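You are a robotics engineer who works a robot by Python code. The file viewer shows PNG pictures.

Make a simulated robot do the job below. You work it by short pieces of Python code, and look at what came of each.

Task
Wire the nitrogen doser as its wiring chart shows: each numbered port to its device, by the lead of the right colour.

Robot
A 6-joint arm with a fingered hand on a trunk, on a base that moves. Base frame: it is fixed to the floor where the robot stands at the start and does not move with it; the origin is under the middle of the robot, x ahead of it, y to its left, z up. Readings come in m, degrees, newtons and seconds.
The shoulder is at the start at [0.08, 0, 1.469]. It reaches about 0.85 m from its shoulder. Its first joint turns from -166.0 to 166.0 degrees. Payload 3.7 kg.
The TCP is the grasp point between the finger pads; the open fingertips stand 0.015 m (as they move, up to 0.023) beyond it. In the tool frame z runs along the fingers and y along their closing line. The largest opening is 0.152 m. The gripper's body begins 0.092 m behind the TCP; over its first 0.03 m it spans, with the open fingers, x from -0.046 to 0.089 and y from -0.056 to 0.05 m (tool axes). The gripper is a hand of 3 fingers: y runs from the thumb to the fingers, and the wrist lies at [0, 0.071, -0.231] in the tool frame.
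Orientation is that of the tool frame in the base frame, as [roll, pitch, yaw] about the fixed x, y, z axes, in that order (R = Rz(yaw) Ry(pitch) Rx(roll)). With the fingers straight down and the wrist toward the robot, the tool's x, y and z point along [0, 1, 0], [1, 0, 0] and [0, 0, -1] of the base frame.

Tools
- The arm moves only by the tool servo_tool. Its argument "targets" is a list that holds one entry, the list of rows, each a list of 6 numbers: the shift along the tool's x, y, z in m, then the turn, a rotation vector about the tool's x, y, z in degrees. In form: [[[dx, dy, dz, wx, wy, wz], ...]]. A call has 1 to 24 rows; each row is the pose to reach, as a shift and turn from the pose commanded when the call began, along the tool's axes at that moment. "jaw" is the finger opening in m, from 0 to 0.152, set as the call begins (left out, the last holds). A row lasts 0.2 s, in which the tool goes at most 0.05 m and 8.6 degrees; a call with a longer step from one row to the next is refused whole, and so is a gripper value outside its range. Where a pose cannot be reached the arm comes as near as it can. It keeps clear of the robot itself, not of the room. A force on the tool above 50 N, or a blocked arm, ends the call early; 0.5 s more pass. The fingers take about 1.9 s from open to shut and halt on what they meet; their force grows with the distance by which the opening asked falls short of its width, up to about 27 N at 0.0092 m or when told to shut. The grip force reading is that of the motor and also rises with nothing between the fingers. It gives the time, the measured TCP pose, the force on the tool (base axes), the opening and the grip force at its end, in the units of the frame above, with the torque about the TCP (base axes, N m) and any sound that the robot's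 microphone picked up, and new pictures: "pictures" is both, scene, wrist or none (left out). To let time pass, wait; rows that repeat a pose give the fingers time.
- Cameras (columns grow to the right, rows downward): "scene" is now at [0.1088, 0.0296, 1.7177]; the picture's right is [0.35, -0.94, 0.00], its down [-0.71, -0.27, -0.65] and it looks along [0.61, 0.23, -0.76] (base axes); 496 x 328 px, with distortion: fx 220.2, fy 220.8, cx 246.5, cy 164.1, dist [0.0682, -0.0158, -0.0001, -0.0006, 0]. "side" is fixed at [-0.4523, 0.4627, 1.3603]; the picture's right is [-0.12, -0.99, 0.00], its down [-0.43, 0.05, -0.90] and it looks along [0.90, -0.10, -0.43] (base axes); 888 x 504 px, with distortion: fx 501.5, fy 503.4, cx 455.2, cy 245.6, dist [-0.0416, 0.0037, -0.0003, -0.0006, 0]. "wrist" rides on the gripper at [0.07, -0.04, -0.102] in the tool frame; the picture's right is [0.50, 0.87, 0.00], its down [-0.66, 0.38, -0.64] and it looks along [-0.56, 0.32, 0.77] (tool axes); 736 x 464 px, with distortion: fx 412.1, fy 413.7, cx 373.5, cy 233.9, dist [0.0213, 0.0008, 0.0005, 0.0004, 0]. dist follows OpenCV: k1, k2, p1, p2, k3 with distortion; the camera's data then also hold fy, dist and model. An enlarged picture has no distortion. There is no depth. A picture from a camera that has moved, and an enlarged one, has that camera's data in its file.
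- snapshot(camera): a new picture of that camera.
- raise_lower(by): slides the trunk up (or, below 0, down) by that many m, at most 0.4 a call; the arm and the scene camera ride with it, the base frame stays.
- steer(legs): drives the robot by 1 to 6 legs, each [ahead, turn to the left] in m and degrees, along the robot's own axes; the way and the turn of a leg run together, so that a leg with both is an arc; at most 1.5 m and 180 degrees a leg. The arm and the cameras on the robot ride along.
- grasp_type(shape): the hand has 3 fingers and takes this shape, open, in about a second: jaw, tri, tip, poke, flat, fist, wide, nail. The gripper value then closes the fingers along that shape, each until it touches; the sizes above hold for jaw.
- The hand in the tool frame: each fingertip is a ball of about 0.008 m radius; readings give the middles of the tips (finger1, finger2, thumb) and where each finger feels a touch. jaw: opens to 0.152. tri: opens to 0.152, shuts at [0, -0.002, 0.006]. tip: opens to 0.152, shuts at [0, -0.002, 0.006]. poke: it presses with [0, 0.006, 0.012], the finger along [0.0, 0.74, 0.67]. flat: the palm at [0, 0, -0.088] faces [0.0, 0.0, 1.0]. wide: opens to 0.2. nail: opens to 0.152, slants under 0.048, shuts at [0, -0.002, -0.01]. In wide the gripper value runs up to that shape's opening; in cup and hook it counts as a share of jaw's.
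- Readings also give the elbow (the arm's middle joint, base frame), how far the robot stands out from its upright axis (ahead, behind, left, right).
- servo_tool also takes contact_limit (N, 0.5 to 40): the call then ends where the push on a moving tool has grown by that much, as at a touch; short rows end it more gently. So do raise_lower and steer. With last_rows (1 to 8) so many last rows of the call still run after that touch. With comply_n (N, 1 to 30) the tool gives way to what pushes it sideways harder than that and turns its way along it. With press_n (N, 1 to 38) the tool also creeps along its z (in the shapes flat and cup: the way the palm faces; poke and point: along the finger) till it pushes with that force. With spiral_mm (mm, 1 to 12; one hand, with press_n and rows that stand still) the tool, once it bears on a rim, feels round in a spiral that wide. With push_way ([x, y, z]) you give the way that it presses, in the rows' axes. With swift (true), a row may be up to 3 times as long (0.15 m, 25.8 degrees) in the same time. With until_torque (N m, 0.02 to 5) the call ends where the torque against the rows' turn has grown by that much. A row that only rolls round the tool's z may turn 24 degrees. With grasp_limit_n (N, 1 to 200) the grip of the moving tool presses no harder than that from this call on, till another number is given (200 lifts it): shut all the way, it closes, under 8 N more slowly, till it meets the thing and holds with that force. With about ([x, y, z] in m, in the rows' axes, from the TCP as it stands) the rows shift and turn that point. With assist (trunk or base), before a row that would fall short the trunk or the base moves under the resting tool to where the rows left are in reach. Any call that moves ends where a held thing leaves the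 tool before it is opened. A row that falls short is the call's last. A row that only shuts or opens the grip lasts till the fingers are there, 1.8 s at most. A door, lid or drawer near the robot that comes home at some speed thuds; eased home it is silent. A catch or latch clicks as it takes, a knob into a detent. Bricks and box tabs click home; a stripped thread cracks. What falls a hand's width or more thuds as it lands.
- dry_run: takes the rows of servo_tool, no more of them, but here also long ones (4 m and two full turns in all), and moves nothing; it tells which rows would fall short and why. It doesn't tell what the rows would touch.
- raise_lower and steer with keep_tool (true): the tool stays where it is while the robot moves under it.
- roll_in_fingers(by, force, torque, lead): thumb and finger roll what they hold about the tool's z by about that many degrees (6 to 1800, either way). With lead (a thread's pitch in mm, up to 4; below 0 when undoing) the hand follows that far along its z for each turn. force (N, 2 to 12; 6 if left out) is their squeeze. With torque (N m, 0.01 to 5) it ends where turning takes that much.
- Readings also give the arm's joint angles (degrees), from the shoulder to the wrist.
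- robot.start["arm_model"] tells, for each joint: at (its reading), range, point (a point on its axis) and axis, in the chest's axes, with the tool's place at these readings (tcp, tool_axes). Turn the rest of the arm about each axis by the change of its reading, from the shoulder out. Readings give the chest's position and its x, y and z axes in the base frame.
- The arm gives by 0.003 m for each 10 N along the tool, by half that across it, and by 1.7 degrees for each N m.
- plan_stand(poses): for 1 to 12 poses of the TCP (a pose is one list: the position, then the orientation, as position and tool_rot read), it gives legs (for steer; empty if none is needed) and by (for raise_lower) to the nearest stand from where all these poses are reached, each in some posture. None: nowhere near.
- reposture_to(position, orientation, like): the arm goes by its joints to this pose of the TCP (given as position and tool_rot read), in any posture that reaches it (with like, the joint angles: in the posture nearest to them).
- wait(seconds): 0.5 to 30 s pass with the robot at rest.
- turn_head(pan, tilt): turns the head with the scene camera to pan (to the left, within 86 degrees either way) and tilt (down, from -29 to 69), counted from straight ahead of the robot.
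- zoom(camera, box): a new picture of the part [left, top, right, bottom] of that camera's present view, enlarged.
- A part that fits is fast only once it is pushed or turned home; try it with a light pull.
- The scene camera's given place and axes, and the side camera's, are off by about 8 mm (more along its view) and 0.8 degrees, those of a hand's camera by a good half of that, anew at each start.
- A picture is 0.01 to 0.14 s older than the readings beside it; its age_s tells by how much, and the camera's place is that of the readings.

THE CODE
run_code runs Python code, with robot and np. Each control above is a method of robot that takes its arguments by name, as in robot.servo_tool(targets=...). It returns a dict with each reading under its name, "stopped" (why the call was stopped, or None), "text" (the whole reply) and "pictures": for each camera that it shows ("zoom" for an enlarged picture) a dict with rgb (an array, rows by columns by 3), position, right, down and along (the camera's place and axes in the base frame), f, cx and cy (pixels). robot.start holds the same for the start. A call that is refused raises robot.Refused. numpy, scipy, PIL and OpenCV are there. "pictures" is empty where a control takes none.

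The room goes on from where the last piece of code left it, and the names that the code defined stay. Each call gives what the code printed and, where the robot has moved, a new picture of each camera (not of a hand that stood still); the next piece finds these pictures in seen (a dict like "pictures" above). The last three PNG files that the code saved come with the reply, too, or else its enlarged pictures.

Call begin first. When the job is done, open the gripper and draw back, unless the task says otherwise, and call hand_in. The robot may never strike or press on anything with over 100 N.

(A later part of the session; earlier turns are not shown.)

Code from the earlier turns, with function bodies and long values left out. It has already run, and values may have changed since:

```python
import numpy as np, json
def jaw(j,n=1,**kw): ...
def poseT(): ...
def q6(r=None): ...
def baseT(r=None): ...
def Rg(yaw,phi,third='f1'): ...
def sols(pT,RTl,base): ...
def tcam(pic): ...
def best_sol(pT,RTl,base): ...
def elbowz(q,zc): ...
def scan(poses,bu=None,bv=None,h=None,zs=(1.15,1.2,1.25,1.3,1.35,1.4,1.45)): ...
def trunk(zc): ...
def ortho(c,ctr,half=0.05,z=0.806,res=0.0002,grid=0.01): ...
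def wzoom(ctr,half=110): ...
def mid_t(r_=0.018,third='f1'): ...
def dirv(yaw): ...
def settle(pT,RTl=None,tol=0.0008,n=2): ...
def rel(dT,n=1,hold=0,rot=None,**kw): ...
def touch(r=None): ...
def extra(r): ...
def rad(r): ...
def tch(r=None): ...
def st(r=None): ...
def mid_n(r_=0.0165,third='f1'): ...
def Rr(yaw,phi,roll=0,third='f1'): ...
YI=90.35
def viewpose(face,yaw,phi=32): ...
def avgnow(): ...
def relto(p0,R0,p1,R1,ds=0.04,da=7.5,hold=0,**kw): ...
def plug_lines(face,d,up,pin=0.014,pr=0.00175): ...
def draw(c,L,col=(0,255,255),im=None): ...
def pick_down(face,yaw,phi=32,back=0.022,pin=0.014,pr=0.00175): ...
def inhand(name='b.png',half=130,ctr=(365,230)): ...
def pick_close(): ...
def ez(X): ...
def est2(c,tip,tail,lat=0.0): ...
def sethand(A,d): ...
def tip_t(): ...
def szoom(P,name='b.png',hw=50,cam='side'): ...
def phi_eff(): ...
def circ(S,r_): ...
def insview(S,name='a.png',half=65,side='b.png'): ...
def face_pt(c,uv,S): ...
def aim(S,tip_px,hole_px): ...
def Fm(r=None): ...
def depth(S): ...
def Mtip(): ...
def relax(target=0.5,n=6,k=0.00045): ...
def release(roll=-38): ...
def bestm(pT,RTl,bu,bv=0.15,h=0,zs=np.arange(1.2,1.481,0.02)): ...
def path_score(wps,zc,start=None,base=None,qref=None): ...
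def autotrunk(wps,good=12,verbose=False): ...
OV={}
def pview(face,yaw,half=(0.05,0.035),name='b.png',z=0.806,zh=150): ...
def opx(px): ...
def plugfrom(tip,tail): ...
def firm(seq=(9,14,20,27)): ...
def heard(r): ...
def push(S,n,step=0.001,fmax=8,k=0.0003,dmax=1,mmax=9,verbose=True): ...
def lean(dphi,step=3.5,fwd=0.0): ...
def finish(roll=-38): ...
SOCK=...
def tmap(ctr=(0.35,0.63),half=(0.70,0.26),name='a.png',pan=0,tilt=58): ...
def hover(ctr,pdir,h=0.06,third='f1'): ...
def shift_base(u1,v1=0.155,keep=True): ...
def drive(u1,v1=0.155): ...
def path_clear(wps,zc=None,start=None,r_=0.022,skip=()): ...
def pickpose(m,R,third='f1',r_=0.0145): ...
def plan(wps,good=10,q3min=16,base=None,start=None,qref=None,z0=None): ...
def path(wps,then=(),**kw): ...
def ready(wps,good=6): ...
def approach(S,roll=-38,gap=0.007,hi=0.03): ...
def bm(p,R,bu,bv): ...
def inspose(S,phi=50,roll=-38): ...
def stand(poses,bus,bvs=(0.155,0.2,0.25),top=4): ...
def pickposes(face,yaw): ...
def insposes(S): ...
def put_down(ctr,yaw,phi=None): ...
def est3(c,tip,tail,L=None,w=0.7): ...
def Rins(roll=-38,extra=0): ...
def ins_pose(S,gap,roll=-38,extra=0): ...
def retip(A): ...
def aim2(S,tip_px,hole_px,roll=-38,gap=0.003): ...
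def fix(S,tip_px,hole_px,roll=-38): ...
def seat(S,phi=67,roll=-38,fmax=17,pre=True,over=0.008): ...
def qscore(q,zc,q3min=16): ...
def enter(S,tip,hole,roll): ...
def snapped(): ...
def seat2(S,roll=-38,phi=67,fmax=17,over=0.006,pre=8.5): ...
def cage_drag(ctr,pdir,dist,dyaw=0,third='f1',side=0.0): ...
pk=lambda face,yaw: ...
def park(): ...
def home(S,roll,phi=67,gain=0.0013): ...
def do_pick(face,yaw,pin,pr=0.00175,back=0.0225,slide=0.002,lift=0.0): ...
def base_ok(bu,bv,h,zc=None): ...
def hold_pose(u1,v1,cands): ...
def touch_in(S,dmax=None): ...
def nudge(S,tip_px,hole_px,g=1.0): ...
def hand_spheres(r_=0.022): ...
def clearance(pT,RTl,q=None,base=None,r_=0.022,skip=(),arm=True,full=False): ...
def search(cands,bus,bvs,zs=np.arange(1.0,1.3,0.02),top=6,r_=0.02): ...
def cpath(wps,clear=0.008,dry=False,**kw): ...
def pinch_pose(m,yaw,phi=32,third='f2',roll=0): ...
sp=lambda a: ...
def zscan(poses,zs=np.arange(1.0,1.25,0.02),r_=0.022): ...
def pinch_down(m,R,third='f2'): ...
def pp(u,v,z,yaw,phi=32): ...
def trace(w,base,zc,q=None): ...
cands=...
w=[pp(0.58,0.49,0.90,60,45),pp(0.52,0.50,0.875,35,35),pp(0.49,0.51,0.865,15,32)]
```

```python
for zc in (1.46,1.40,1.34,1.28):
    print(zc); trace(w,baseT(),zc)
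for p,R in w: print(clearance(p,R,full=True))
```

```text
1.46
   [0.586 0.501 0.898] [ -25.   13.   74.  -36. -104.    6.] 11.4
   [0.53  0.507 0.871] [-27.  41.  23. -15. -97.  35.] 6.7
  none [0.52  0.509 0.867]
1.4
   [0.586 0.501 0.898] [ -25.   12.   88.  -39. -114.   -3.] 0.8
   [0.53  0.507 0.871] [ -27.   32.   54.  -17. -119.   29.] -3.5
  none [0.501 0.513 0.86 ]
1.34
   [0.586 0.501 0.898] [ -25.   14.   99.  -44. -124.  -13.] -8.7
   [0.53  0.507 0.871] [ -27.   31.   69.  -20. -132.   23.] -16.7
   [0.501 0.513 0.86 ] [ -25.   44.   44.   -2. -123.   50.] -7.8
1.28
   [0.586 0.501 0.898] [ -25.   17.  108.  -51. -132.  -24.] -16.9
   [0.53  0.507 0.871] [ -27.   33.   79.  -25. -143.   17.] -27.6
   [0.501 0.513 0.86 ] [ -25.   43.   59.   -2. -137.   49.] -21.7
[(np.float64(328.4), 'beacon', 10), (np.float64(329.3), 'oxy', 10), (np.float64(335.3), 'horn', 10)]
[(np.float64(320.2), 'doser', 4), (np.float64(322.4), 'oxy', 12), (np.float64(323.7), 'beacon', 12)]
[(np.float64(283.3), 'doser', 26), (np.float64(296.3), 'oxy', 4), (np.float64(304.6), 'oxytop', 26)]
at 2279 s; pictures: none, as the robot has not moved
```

```python
def mz(p,R,bu,bv):
    best=(-99,0)
    for zc in np.arange(1.10,1.471,0.02):
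        for q in sols(p,R,(bu,bv,0,zc)):
            if abs(q[3])<150 and qscore(q,zc)>best[0]: best=(qscore(q,zc),zc)
    return f'{best[0]:4.0f}@{best[1]:.2f}'
for bv in (0.0,0.08,0.14):
    print('bv',bv)
    for (u,v,z,y) in [(0.64,0.48,0.93,90),(0.58,0.52,0.90,60),(0.53,0.53,0.89,35),(0.50,0.53,0.88,15),(0.47,0.53,0.87,-5)]:
        print('  ',y,[mz(*pp(u,v,z,y,ph),0.622,bv) for ph in (32,42,52,62)])
```

```text
bv 0.0
   90 ['  19@1.46', '  29@1.46', '  26@1.38', '  20@1.32']
   60 ['   8@1.46', '  13@1.46', '  18@1.46', '  22@1.46']
   35 ['  10@1.44', '   8@1.44', '  10@1.42', '   4@1.38']
   15 ['  -2@1.36', '  -1@1.34', '  -7@1.30', '  -9@1.26']
   -5 ['  -7@1.28', ' -12@1.22', ' -22@1.12', ' -99@0.00']
bv 0.08
   90 ['  17@1.46', '  13@1.38', '   7@1.32', '   2@1.28']
   60 ['   0@1.46', '   5@1.46', '  10@1.46', '  14@1.46']
   35 ['  -2@1.46', '   1@1.46', '   5@1.46', '  11@1.46']
   15 ['   7@1.46', '   6@1.44', '  -1@1.40', '  -7@1.36']
   -5 ['   8@1.42', '   4@1.38', '  -7@1.32', ' -15@1.26']
bv 0.14
   90 ['   5@1.40', '   1@1.34', '  -5@1.30', ' -10@1.26']
   60 ['  -4@1.46', '   1@1.46', '   5@1.46', '   7@1.46']
   35 ['  -8@1.46', '  -6@1.46', '  -3@1.46', '   0@1.46']
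   15 ['  -4@1.46', '  -1@1.46', '   6@1.46', '  -0@1.42']
   -5 ['   7@1.46', '   7@1.44', '   3@1.40', '  -9@1.34']
at 2279 s; pictures: none, as the robot has not moved
```

```python
for bu,bv in [(0.45,0.0),(0.45,0.08),(0.35,0.0),(0.35,0.08),(0.30,0.04),(0.25,0.0)]:
    print('base',bu,bv)
    for (u,v,z,y) in [(0.64,0.48,0.93,90),(0.58,0.52,0.90,60),(0.53,0.53,0.89,35),(0.50,0.53,0.88,15),(0.48,0.53,0.86,-5),(0.48,0.53,0.805,-5)]:
        print('  ',y,[mz(*pp(u,v,z,y,ph),bu,bv) for ph in (32,42,52)])
```

```text
base 0.45 0.0
   90 ['  35@1.46', '  40@1.44', '  34@1.38']
   60 ['  19@1.46', '  26@1.46', '  33@1.46']
   35 ['  11@1.46', '  15@1.46', '  19@1.46']
   15 ['  12@1.44', '   8@1.42', '   7@1.40']
   -5 ['   6@1.38', '  -1@1.34', '  -7@1.30']
   -5 ['   5@1.32', '  -3@1.28', '  -9@1.24']
base 0.45 0.08
   90 ['  30@1.44', '  23@1.38', '  18@1.36']
   60 ['  15@1.46', '  23@1.46', '  28@1.46']
   35 ['   1@1.46', '   6@1.46', '  10@1.46']
   15 ['  -1@1.46', '   2@1.46', '   6@1.46']
   -5 ['   8@1.46', '   6@1.44', '   7@1.42']
   -5 ['  14@1.42', '  12@1.40', '   5@1.36']
base 0.35 0.0
   90 ['  44@1.46', '  50@1.46', '  45@1.38']
   60 ['  29@1.46', '  36@1.46', '  45@1.46']
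   35 ['  18@1.46', '  22@1.46', '  26@1.46']
   15 ['  10@1.44', '  11@1.42', '  15@1.42']
   -5 ['   3@1.38', '   6@1.36', '  -2@1.32']
   -5 ['   7@1.32', '   5@1.30', '   2@1.28']
base 0.35 0.08
   90 ['  41@1.46', '  37@1.40', '  32@1.38']
   60 ['  26@1.46', '  35@1.46', '  33@1.46']
   35 ['   9@1.46', '  15@1.46', '  20@1.46']
   15 ['   4@1.46', '   7@1.46', '  11@1.46']
   -5 ['   9@1.46', '  14@1.46', '   7@1.44']
   -5 ['  16@1.42', '  13@1.40', '  12@1.38']
base 0.3 0.04
   90 ['  48@1.46', '  48@1.42', '  44@1.36']
   60 ['  32@1.46', '  41@1.46', '  48@1.46']
   35 ['  17@1.46', '  22@1.46', '  28@1.46']
   15 ['  14@1.46', '  17@1.46', '  19@1.46']
   -5 ['  12@1.42', '   8@1.40', '   6@1.38']
   -5 ['   9@1.36', '   6@1.34', '   5@1.32']
base 0.25 0.0
   90 ['  49@1.44', '  54@1.42', '  59@1.40']
   60 ['  37@1.44', '  44@1.44', '  51@1.44']
   35 ['  21@1.44', '  28@1.44', '  33@1.44']
   15 ['  13@1.40', '  14@1.40', '  18@1.40']
   -5 ['   6@1.34', '   1@1.32', '   6@1.32']
   -5 ['   4@1.28', '   7@1.28', '   5@1.26']
at 2279 s; pictures: none, as the robot has not moved
```

```python
shift_base(0.30,0.04,keep=True); st(); print(q6())
w=[pp(0.58,0.51,0.90,60,45),pp(0.53,0.52,0.88,35,38),pp(0.50,0.52,0.87,15,32),pp(0.48,0.52,0.85,0,32)]
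cpath(w,dry=True)
```

```text
base path margin -3.4 best 1.37 -3.4
Traceback (most recent call last):
  File "code226", line 1, in <module>
    shift_base(0.30,0.04,keep=True); st(); print(q6())
    ~~~~~~~~~~^^^^^^^^^^^^^^^^^^^^^
  File "code83", line 13, in shift_base
    if sc[i]<4: raise RuntimeError('arm cannot keep the tool')
                ^^^^^^^^^^^^^^^^^^^^^^^^^^^^^^^^^^^^^^^^^^^^^^
RuntimeError: arm cannot keep the tool
at 2279 s; pictures: none, as the robot has not moved
```

```python
cands=[(f'{u},{v},{z},{y},{ph}',pp(u,v,z,y,ph)) for (u,v,z) in [(0.64,0.48,0.93),(0.58,0.52,0.91),(0.58,0.55,0.90)] for y in (60,75,90) for ph in (55,45)]
hold_pose(0.30,0.04,cands)
u,v,h=baseT()
for a in (20,40,60,83): print(a,[round(base_ok(u,v,a,z),1) for z in (1.3,1.36,1.42,1.46)],[round(base_ok(0.3,0.04,a,z),1) for z in (1.3,1.36,1.42,1.46)])
```

```text
20.9 0.58,0.55,0.9,75,55 1.42 [0.5832 0.5619 0.9002]
20.6 0.58,0.52,0.91,75,45 1.46 [0.5832 0.5318 0.9081]
19.7 0.58,0.55,0.9,90,45 1.42 [0.58   0.5622 0.8981]
20 [16.9, np.float64(26.1), np.float64(23.0), np.float64(23.2)] [np.float64(32.8), np.float64(36.9), np.float64(34.6), np.float64(35.9)]
40 [19.3, 28.9, np.float64(26.8), np.float64(27.0)] [np.float64(36.9), np.float64(33.0), np.float64(31.9), np.float64(33.3)]
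60 [22.8, np.float64(30.8), np.float64(29.5), np.float64(29.6)] [np.float64(21.8), np.float64(20.0), np.float64(19.8), np.float64(21.0)]
83 [24.7, np.float64(26.8), np.float64(26.8), np.float64(26.8)] [np.float64(-4.2), np.float64(-4.2), np.float64(-4.2), np.float64(-4.2)]
at 2279 s; pictures: none, as the robot has not moved
```

```python
cpath([pp(0.58,0.53,0.905,75,50)],ds=0.02,da=5); trunk(1.43)
shift_base(0.30,0.04,keep=True); st(); print(q6())
w=[pp(0.56,0.52,0.895,55,45),pp(0.53,0.52,0.88,35,38),pp(0.50,0.52,0.87,15,32),pp(0.48,0.52,0.85,0,32)]
cpath(w,dry=True)
```

```text
base path margin 19.0 best 1.46 21.1
t=2314.1 T=[0.5883 0.5369 0.9015] F=[-0.5 -0.4 -0.1] w=0.0105 gf=13.4 J=[33.6, 5.4, 0.0, 89.4, -27.6, -61.7, -57.2] [ 0.295  0.058 -1.   ]
p=[588.3 536.9 901.5] F=[-0.5 -0.4 -0.1] w=0.0105 gf=13.4 rad=[[14.1, 9.3, 12.4], [-10.9, -10.8, -11.5]] tipsz=[903.  915.6 903.7] touch=[[580.0, 528.4, 903.5], [589.6, 536.7, 908.6], [590.9, 524.7, 903.2]]  []
[ 33.6   5.4  89.4 -27.6 -61.7 -57.2]
worst 7.2 last 12.5 [[0.567, 0.53, 0.893], [0.54, 0.527, 0.877], [0.533, 0.526, 0.874], np.float64(1.44), [0.511, 0.523, 0.865], [0.491, 0.52, 0.845]]
at 2314 s; pictures: scene, wrist, side
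```

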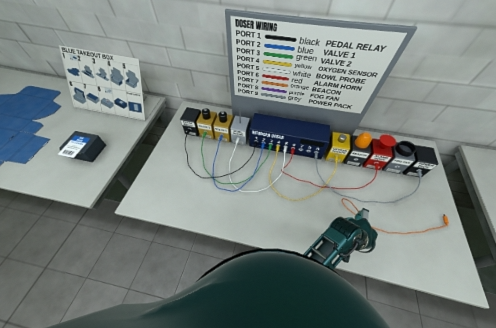

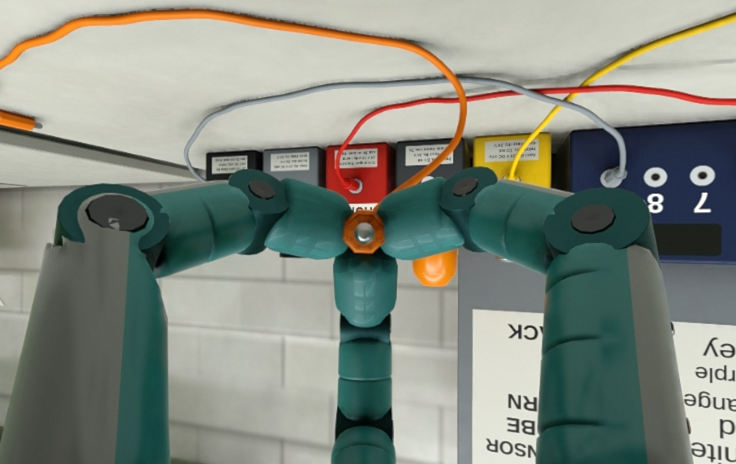

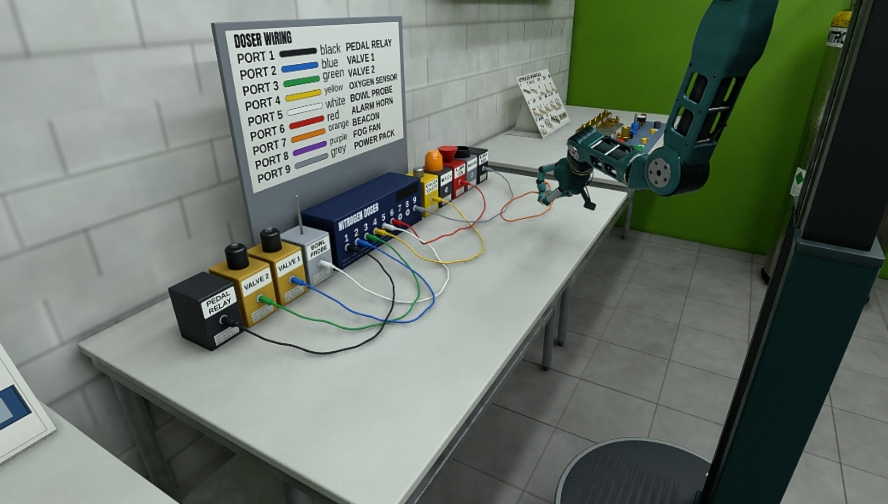

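```python
cpath(w,ds=0.02,da=5); st(); print(q6())
tmap((0.62,0.66),(0.45,0.30),'a.png',pan=-25,tilt=55)
```

```text
p=[491.7 519.8 844.5] F=[ 0.  -0.4 -0.7] w=0.0105 gf=13.8 rad=[[14.1, 9.3, 12.4], [-10.9, -10.8, -11.5]] tipsz=[849.9 858.6 850.7] touch=[[482.0, 525.3, 848.4], [494.0, 519.7, 851.4], [481.7, 513.9, 849.9]]  []
[  11.6   34.    37.7  -15.1 -103.3   27.9]
at 2323 s; pictures: scene, wrist, side, a.png
```

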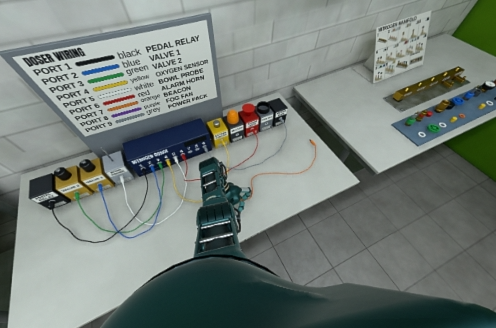

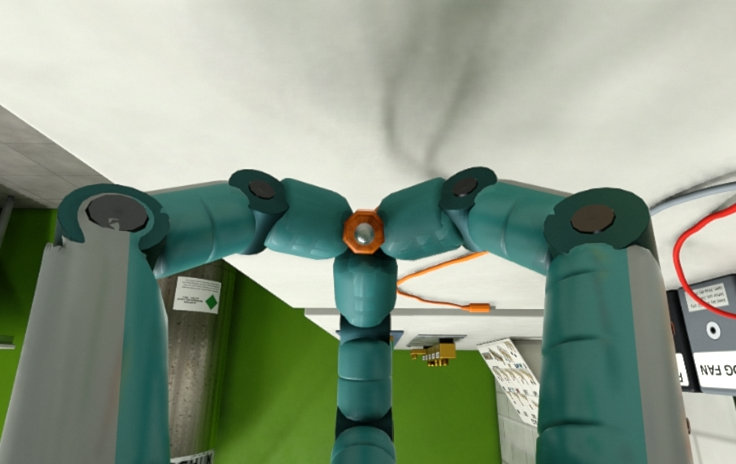

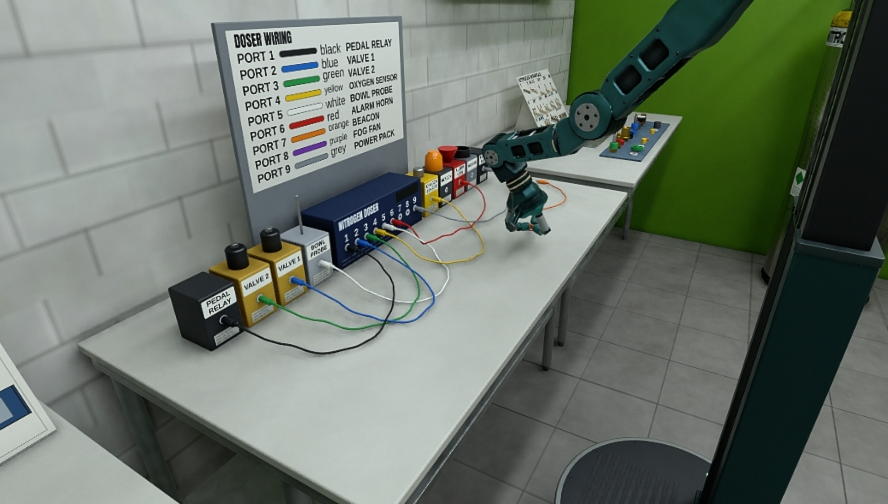

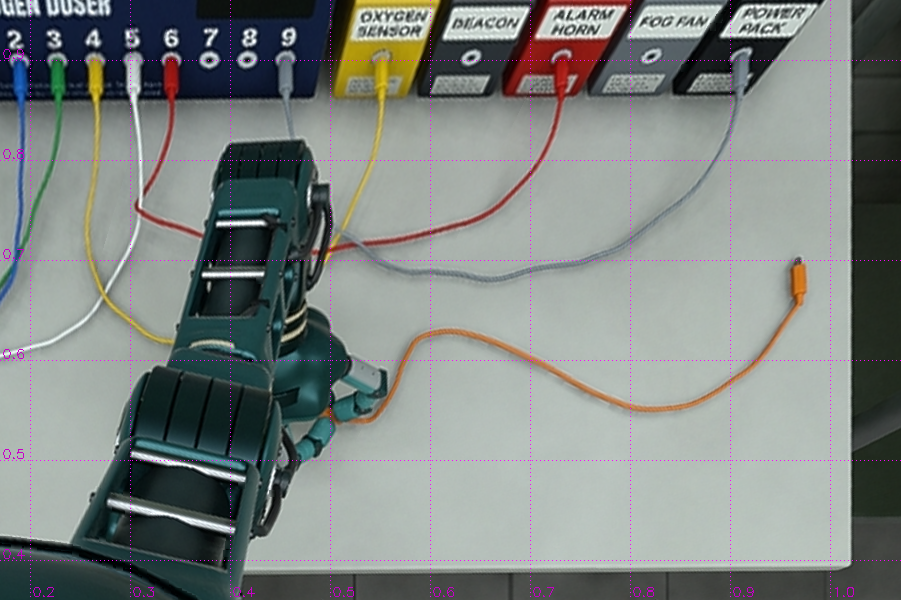

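```python
p1=pp(0.46,0.51,0.835,0,32); cpath([p1],ds=0.01,da=5)
ready([(p1[0]-[0,0,0.03],p1[1])])
r=rel([0,0,-0.028],n=20,contact_limit=1.5); st()
r=jaw(0.026,n=5); st()
r=rel([0,0,0.035],n=5,hold=1); st()
```

```text
p=[472.  509.3 808.7] F=[0.1 0.7 1.4] w=0.0108 gf=13.9 rad=[[12.9, 9.3, 12.4], [-11.4, -10.8, -11.5]] tipsz=[815.  822.8 814.9] touch=[[461.5, 515.3, 812.7], [474.3, 507.9, 815.7], [461.1, 503.0, 814.2]] stopped in row 17: the force on the tool changed by as much as was asked; the commanded pose now lies on the row's line, as far along as the tool got []
p=[472.2 509.3 808.4] F=[-0.2  0.2  0.2] w=0.0251 gf=0.1 rad=[[21.7, 21.0, 22.1], [-10.0, -10.2, -10.9]] tipsz=[811.4 828.2 811.8] touch=None  []
p=[472.9 509.2 841.4] F=[-0.1 -0.1 -0.6] w=0.0251 gf=0.0 rad=[[21.7, 21.0, 22.1], [-10.0, -10.2, -10.9]] tipsz=[844.4 861.2 844.8] touch=None  []
at 2333 s; pictures: scene, wrist, side
```

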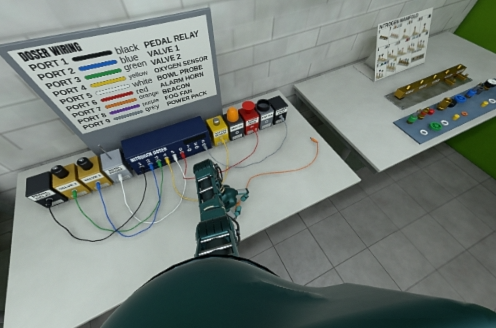

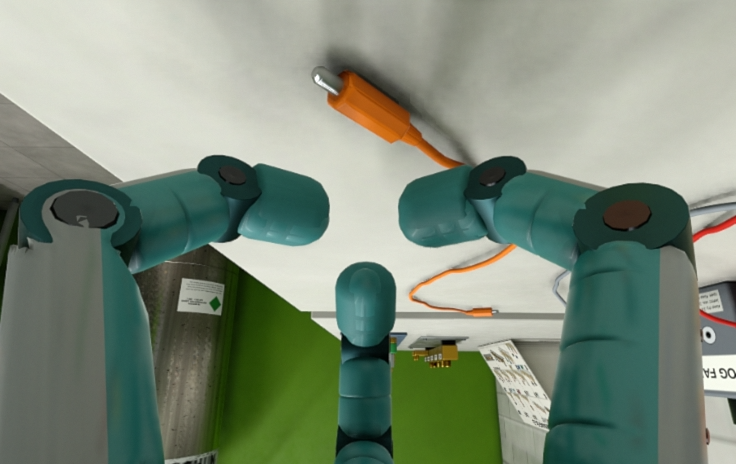

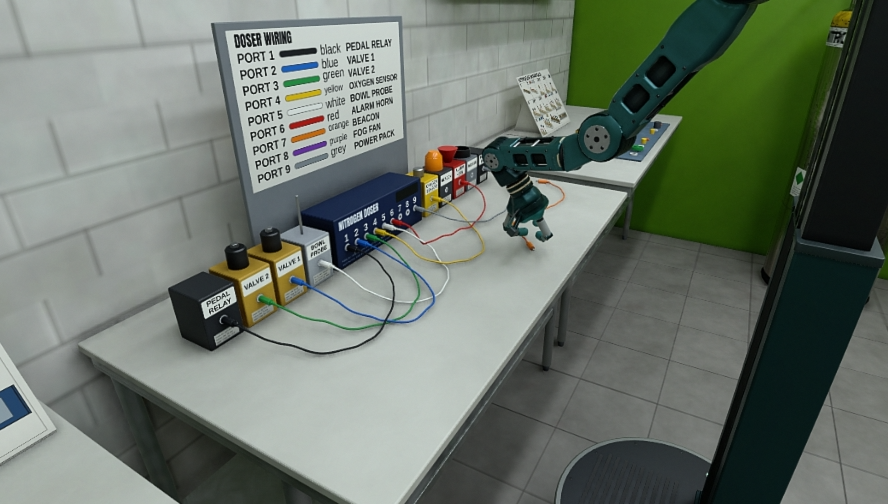

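```python
bu,bv,_=baseT()
w=[pp(0.48,0.52,0.90,10,32),pp(0.48,0.56,0.96,60,48),([0.40,0.64,1.02],Rg(85,62,'f2')),([0.32,0.66,1.06],Rg(90,65,'f1')@sp(-60)),([bu-0.06,bv+0.60,1.06],Rr(95,55,-15))]
cpath(w,dry=True)
```

```text
worst 2.5 last 24.4 [np.float64(1.46), [0.491, 0.522, 0.895], [0.486, 0.571, 0.959], [0.4, 0.64, 1.02], [0.32, 0.66, 1.06], [0.235, 0.658, 1.06]]
at 2333 s; pictures: none, as the robot has not moved
```

```python
cpath(w); st(); print(q6())
SOCK['beacon']=np.array([0.618,0.856,0.8497]); SOCK['fog']=np.array([0.787,0.857,0.8497])
print({k:np.round(v,4) for k,v in SOCK.items()})
face=np.array([0.965,0.692,0.806]); yaw=90
stand(pickposes(face,yaw)+insposes(SOCK['beacon']),np.arange(0.60,0.96,0.05),(0.155,0.2,0.25))
```

```text
p=[ 236.4  656.6 1060.7] F=[ 0.1 -0.4 -0.3] w=0.0251 gf=0.0 rad=[[21.7, 21.0, 21.5], [-10.0, -10.2, -9.9]] tipsz=[1083.6 1063.  1053. ] touch=None  []
[ -5.9  12.8 106.3  21.2 -90.8  44.5]
{'oxygen': array([0.5319, 0.8552, 0.849 ]), 'horn': array([0.7023, 0.8563, 0.8495]), 'power': array([0.87  , 0.8573, 0.8497]), 'probe': array([0.0656, 0.8525, 0.8497]), 'v1': array([-0.0199,  0.852 ,  0.8497]), 'v2': array([-0.1041,  0.8515,  0.8493]), 'pedal': array([-0.1885,  0.851 ,  0.8493]), 'beacon': array([0.618 , 0.856 , 0.8497]), 'fog': array([0.787 , 0.857 , 0.8497])}
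(30, 0.95, 0.2, [37, 30, 31, 37])
(28, 0.9, 0.155, [34, 28, 31, 36])
(28, 0.95, 0.25, [33, 28, 33, 41])
(25, 0.85, 0.155, [32, 25, 35, 42])
at 2342 s; pictures: scene, wrist, side
```

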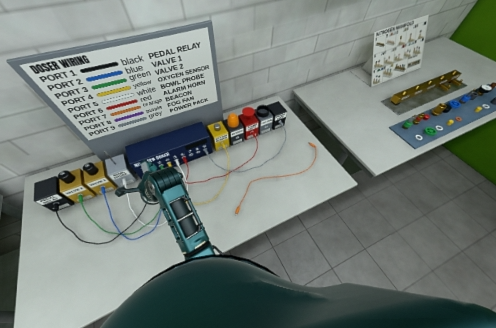

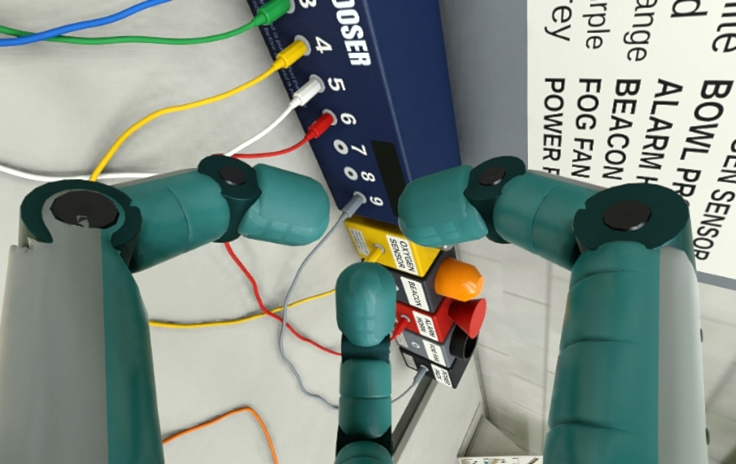

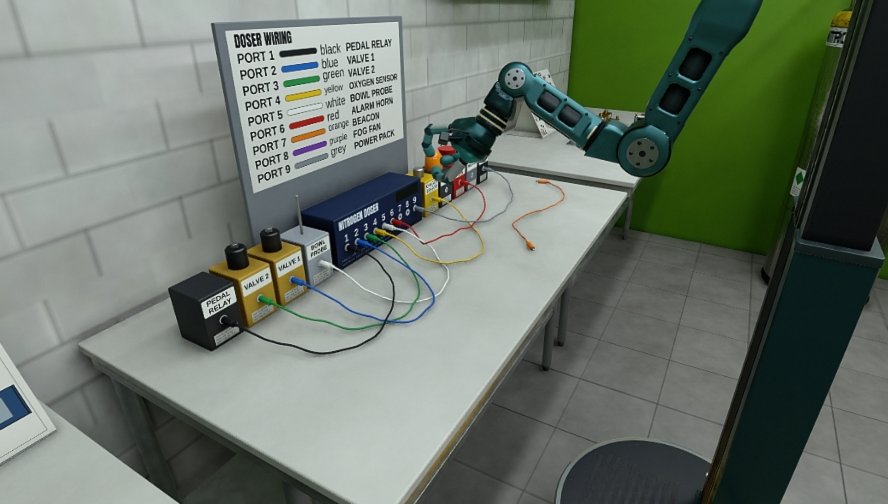

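```python
drive(0.88,0.155)
vp=viewpose(face,yaw); path([(vp[0]+[0,0,0.06],vp[1]),vp]); jaw(0.028,grasp_limit_n=5); cz=pview(face,yaw)
print(OV)
```

```text
t=2353.5 T=[0.7893 0.7282 1.06  ] F=[ 0.3 -0.7 -0.1] w=0.0251 gf=0.1 J=[-5.8, 12.9, 0.0, 106.3, 21.3, -90.9, 44.3] [0.879 0.13  1.3  ]
{'ctr': array([0.965, 0.68 , 0.806]), 'half': (0.05, 0.035), 'res': 0.000125}
at 2357 s; pictures: scene, wrist, side, b.png
```

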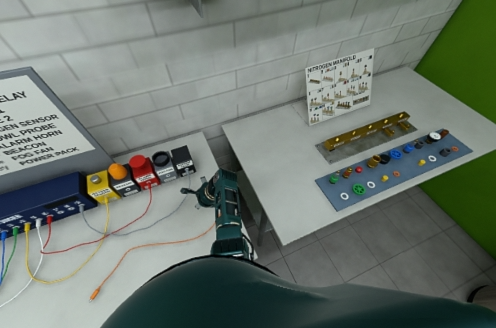

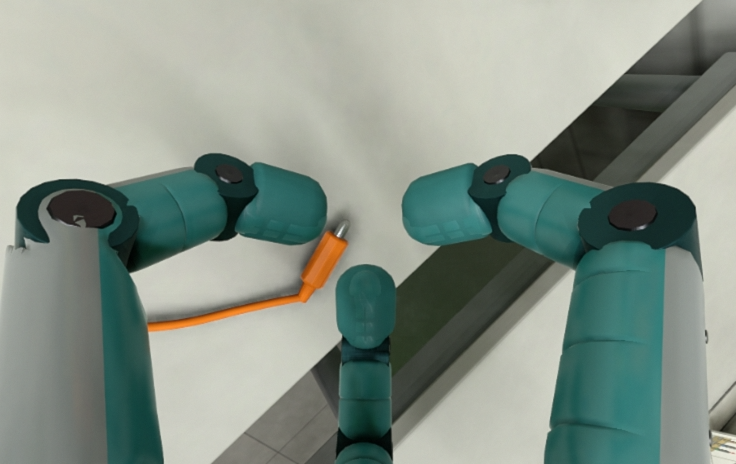

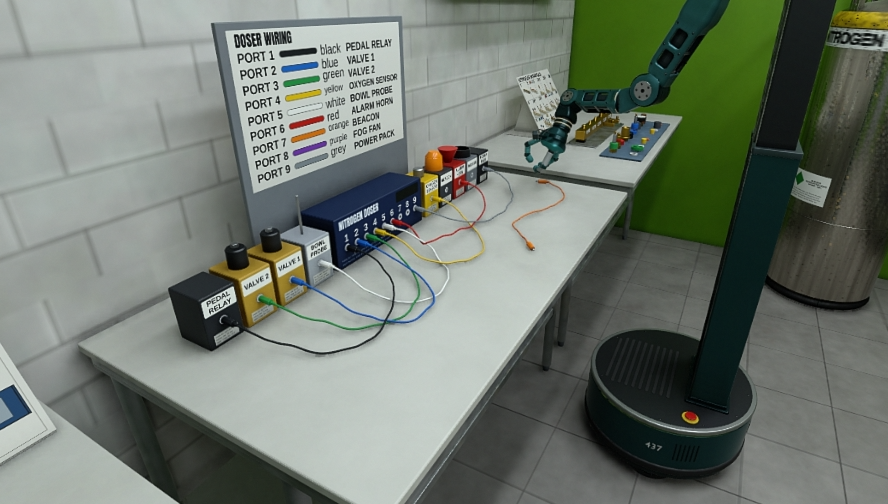

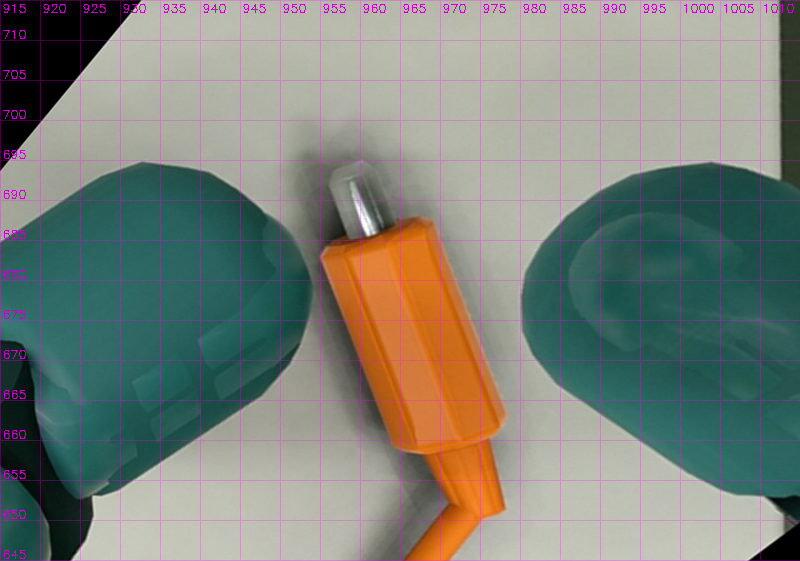

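```python
face,yaw,pin=plugfrom((351,165),(478,512))
do_pick(face,yaw,0.009,pr=0.00275,back=0.023,slide=0.0013)
```

```text
face [0.9617 0.6867 0.    ] yaw 110.10233456150803 pin 0.008188810874496369
p=[965.5 676.8 807.3] F=[-0.5  0.3  3.4] w=0.0276 gf=0.1 rad=[[21.8, 21.8, 21.8], [-10.4, -10.3, -9.9]] tipsz=[827.7 810.3 810.1] touch=[None, [1010.3, 664.3, 799.9], [939.2, 637.3, 800.4]]  []
planned face [0.9615 0.6854] centred face [0.9615 0.687 ] tips z [0.8277 0.8103 0.8101]
p=[964.9 676.8 804.8] F=[ 0.6 -0.3  5.7] w=0.013 gf=5.0 rad=[[11.6, 15.1, 14.6], [-11.4, -10.8, -10.4]] tipsz=[820.6 810.5 809.3] touch=[[963.4, 678.1, 811.4], [1003.3, 664.9, 799.2], [963.3, 664.8, 805.7]]  []
p=[963.8 675.6 820.9] F=[ 0.3 -0.9  0.1] w=0.0134 gf=3.2 rad=[[13.1, 15.4, 15.2], [-11.5, -11.0, -11.2]] tipsz=[837.6 825.8 826.6] touch=[[962.8, 679.1, 826.9], [972.3, 667.7, 821.8], [962.2, 664.3, 822.4]]  []
p=[964.1 676.7 820.2] F=[-0.3 -0.3 -0.1] w=0.0104 gf=19.3 rad=[[9.2, 13.7, 13.5], [-11.5, -10.7, -11.3]] tipsz=[834.8 825.7 826.1] touch=[[963.6, 676.9, 826.1], [973.4, 669.8, 821.7], [961.6, 665.7, 821.6]]  []
at 2373 s; pictures: scene, wrist, side, a.png, b.png
```

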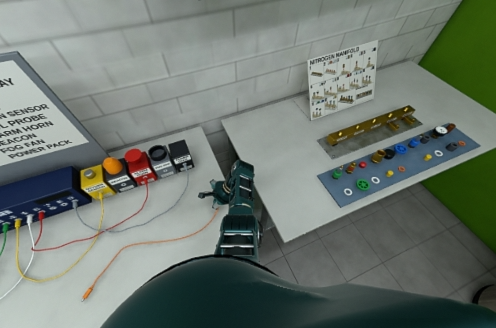

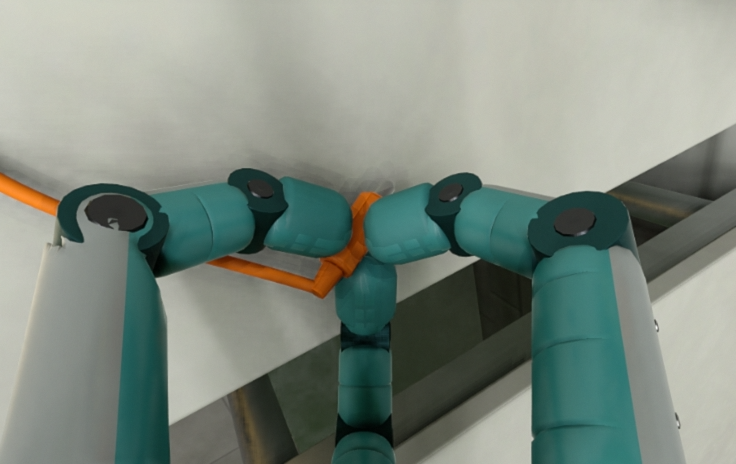

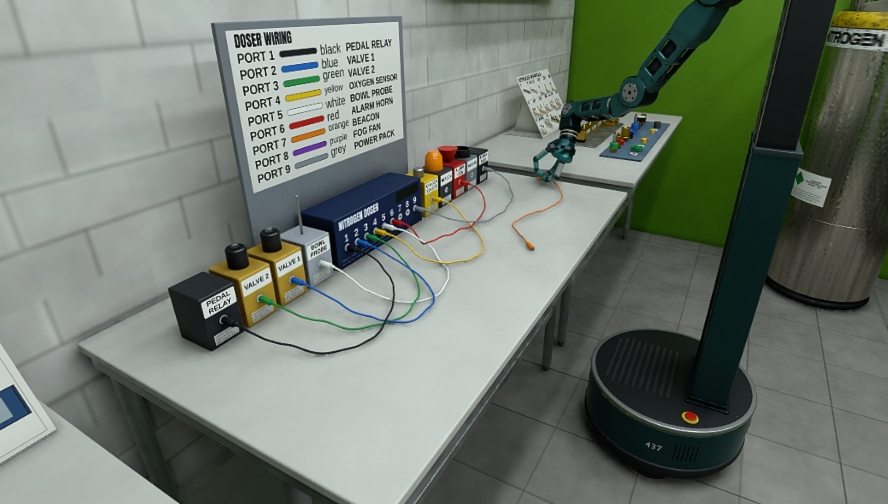

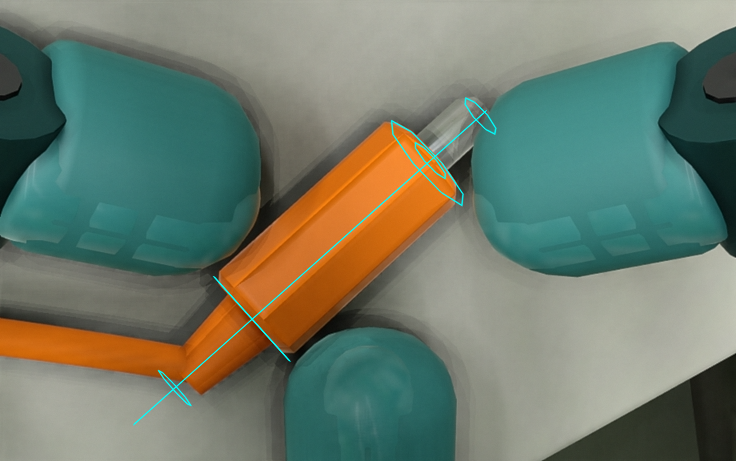

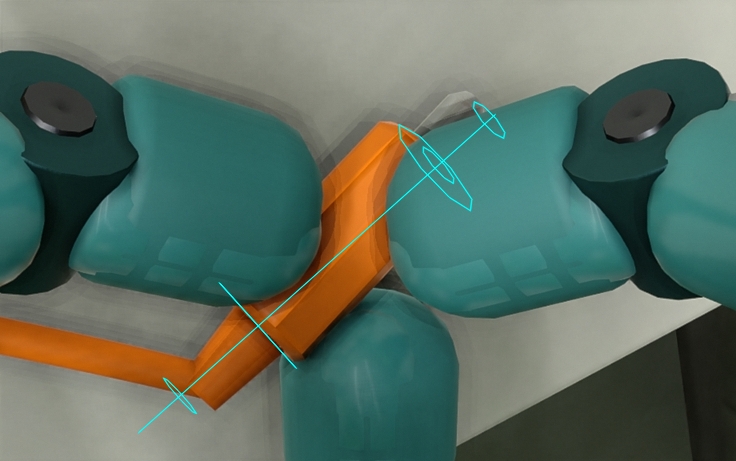

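```python
S=SOCK['beacon']; RL=-26
p,R=poseT()
path([(p+[-0.01,0,0.05],R),([0.80,0.72,0.90],Rr(YI,45,-15)),([0.63,0.77,0.89],Rr(YI,50,-25))],ds=0.02,da=5); st()
c=inhand('c.png')
```

```text
p=[630.9 768.7 890. ] F=[ 0.1 -0.6 -0.2] w=0.01 gf=18.5 rad=[[9.2, 13.7, 13.3], [-11.5, -10.7, -10.9]] tipsz=[902.9 896.6 886.8] touch=[[628.6, 768.2, 895.0], [636.8, 760.1, 891.3], [626.2, 759.6, 886.4]]  []
at 2379 s; pictures: scene, wrist, side, c.png
```

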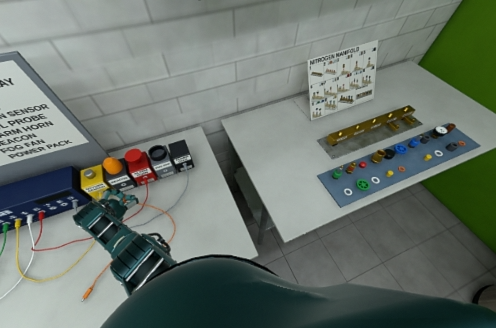

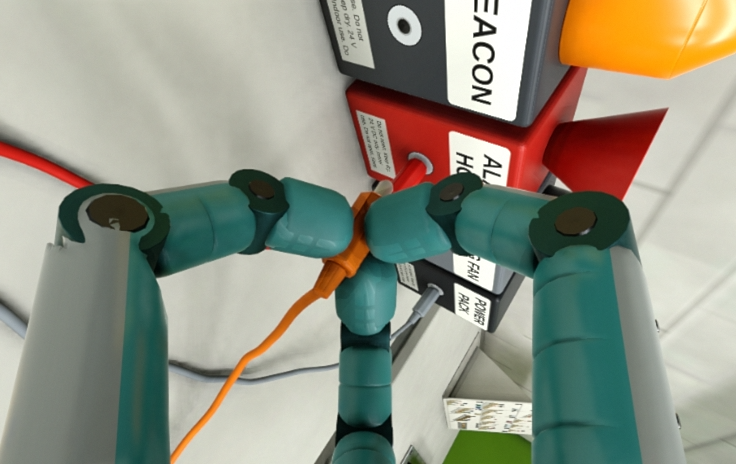

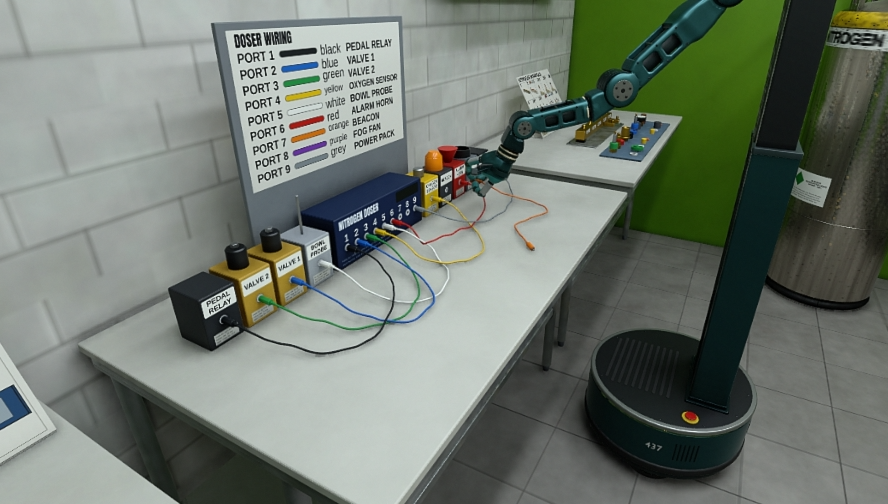

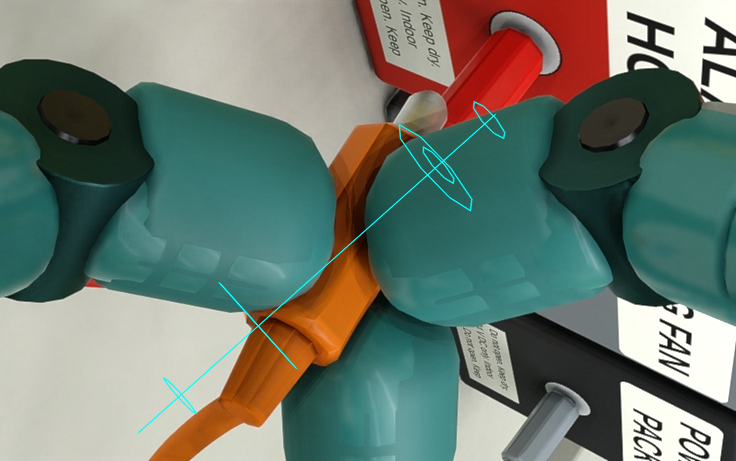

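```python
A,d=est3(c,(437,99),(241,413))
approach(S,roll=RL)
```

```text
len0 47.6 skew -0.6 tip [10.7 -0.1 18.6] tail [-13.7   0.2 -21.9] phi 58.9
p=[617.8 827.8 851.5] F=[-0.3  0.3  0.2] w=0.0099 gf=19.3 rad=[[9.2, 13.7, 13.3], [-11.5, -10.7, -10.9]] tipsz=[863.7 856.5 846.2] touch=[[615.9, 827.2, 856.6], [624.5, 819.4, 851.8], [613.6, 818.3, 846.7]]  []
tip-socket mm [ 0.2 -7.5  1.5]
at 2388 s; pictures: scene, wrist, side, a.png
```

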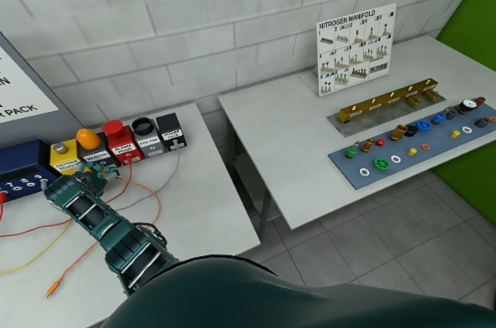

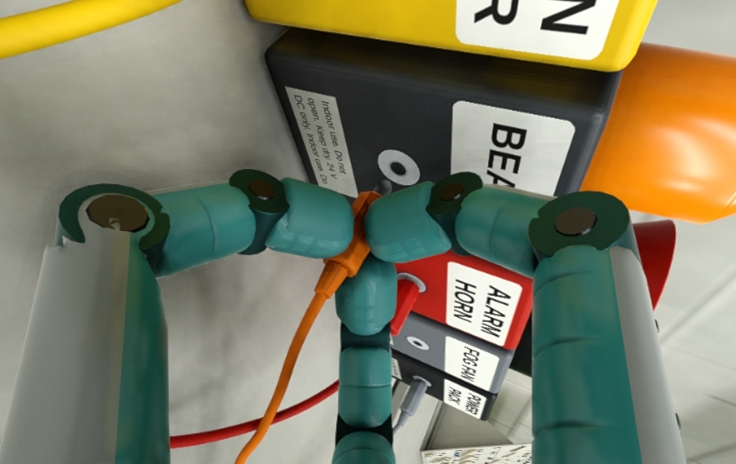

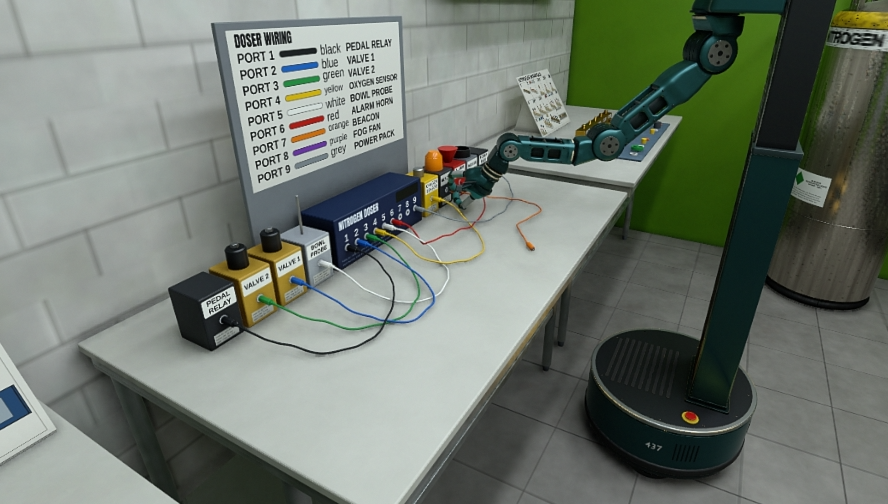

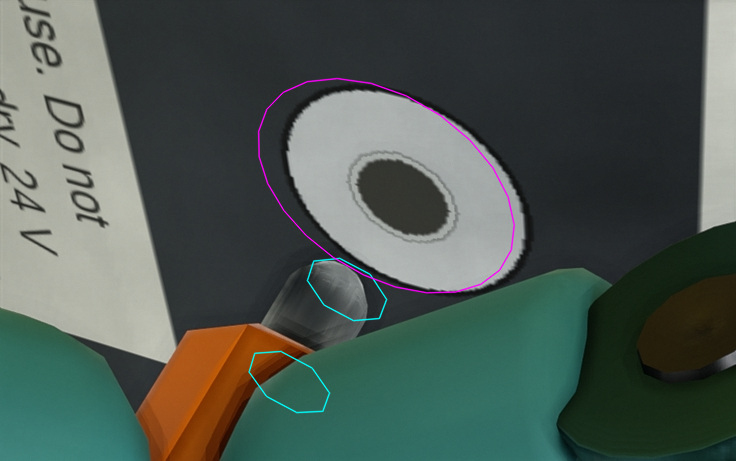

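```python
enter(S,(342,279),(403,197),RL)
```

```text
hole [618.2 856.  851.1] tip->hole [-0.4  7.4  0.7] phi 60.5
F [ 1.  -0.6  0. ] depth 2.5
tip-socket mm [ 1.   2.6 -0.1]
d2.7 F[ 0.4 -1.2  0.2] M0.04  | d3.9 F[-0.1 -2.5  0.1] M0.03  | d4.1 F[-0.4 -3.8 -0.1] M0.04 
push -> depth
p=[616.2 838.7 850.5] F=[-0.4 -3.8 -0.1] w=0.0103 gf=27.7 rad=[[9.8, 13.7, 13.3], [-11.1, -10.7, -10.9]] tipsz=[863.1 855.  844.9] touch=[[615.2, 838.4, 855.2], [623.1, 830.2, 850.7], [612.1, 829.2, 845.4]]  []
tip-socket mm [0.1 3.4 0.3]
at 2397 s; pictures: scene, wrist, side, b.png, a.png
```

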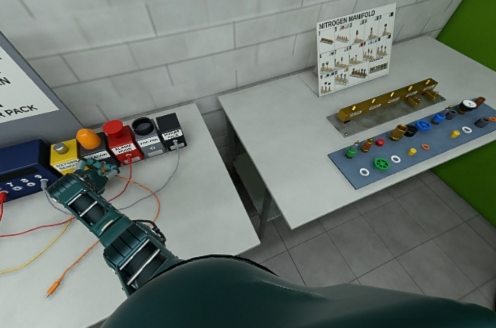

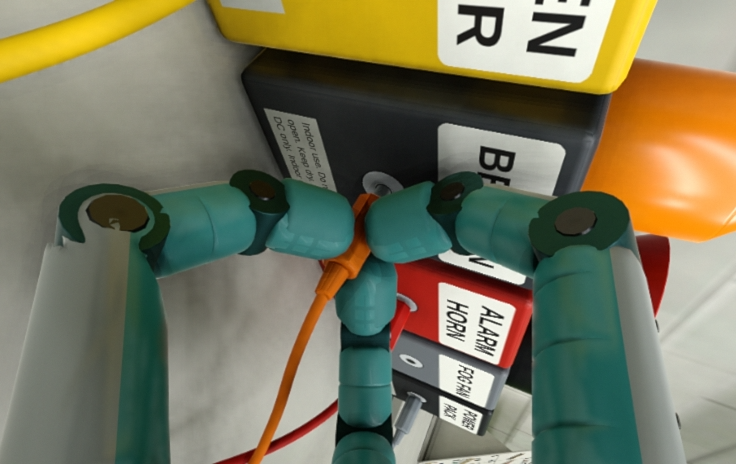

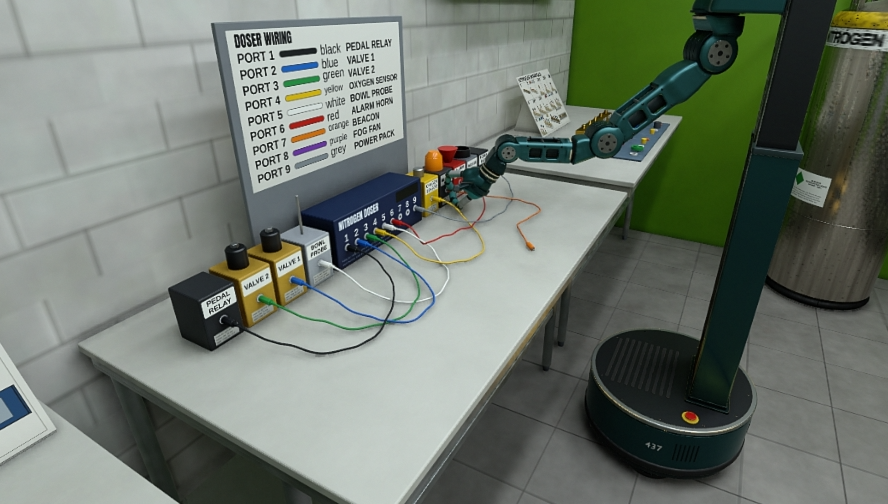

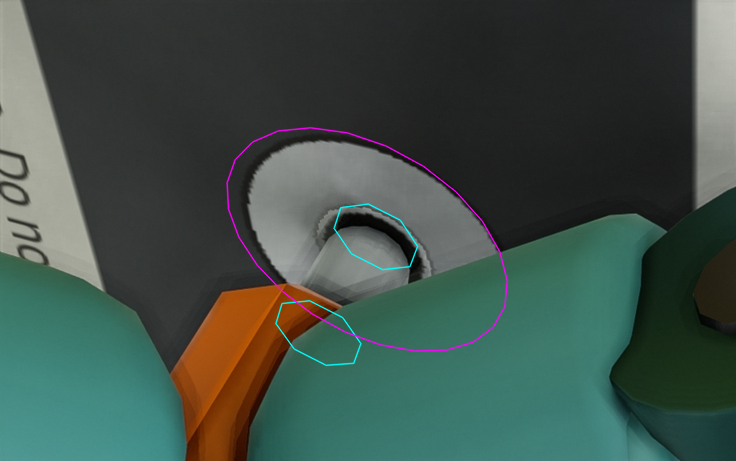

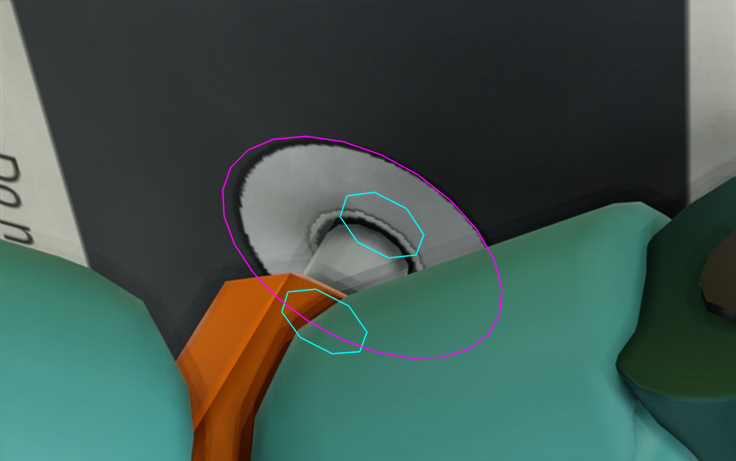

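```python
ok=home(S,RL,phi=68); print(ok)
```

```text
d5.1 F[ 0.2 -4.5  0.3] M0.02  | d5.8 F[ 0.3 -5.1  0.2] M0.05  | d6.6 F[ 0.5 -6.3  0.6] M0.02  | d7.0 F[ 1.5 -7.3  0.5] M0.06  | d7.3 F[ 1.6 -8.   0.8] M0.03  | d7.7 F[ 0.5 -8.8  0.4] M0.04 
push -> force
d7.5 F[ -0.  -10.    0.6] M0.04 
push -> force
lean F[ 0.3 -8.8  0.2]  phi 63.0
lean F[ 1.2 -9.3 -0.4]  phi 65.5
lean F[ 1.2 -8.8 -1.1]  phi 68.0
d8.2 F[ 1.5 -8.5 -1.1] M0.04  | d10.9 F[ 1.  -8.4 -0.5] M0.04  | d11.0 F[ 1.  -9.2 -0. ] M0.03  | d11.9 F[ 0.6 -9.2 -0.6] M0.04 heard: snap
push -> heard
SNAP
relaxed F [-0.3  0.1  0.5] M [-0.   -0.08 -0.01] d 11.5
p=[617.8 844.7 850.7] F=[ 0.  -0.2  0.2] w=0.018 gf=0.0 rad=[[16.3, 17.0, 16.4], [-9.4, -9.7, -10.0]] tipsz=[867.4 853.5 841.1] touch=None  []
p=[619.2 837.8 850.4] F=[-0.3  1.1 -0.2] w=0.018 gf=0.1 rad=[[16.7, 17.0, 16.4], [-10.5, -9.7, -10.0]] tipsz=[867.8 853.2 840.9] touch=None  []
p=[613.8 826.5 861.9] F=[-0.4 -0.7  0. ] w=0.0249 gf=0.0 rad=[[21.4, 21.0, 20.9], [-9.7, -10.7, -9.9]] tipsz=[883.  864.7 848.4] touch=None  []
p=[604.8 817.3 899.7] F=[0.8 0.4 0.4] w=0.0249 gf=0.1 rad=[[21.4, 21.0, 20.9], [-9.7, -10.7, -9.9]] tipsz=[920.8 902.5 886.2] touch=None  []
True
at 2430 s; pictures: scene, wrist, side, a.png
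```

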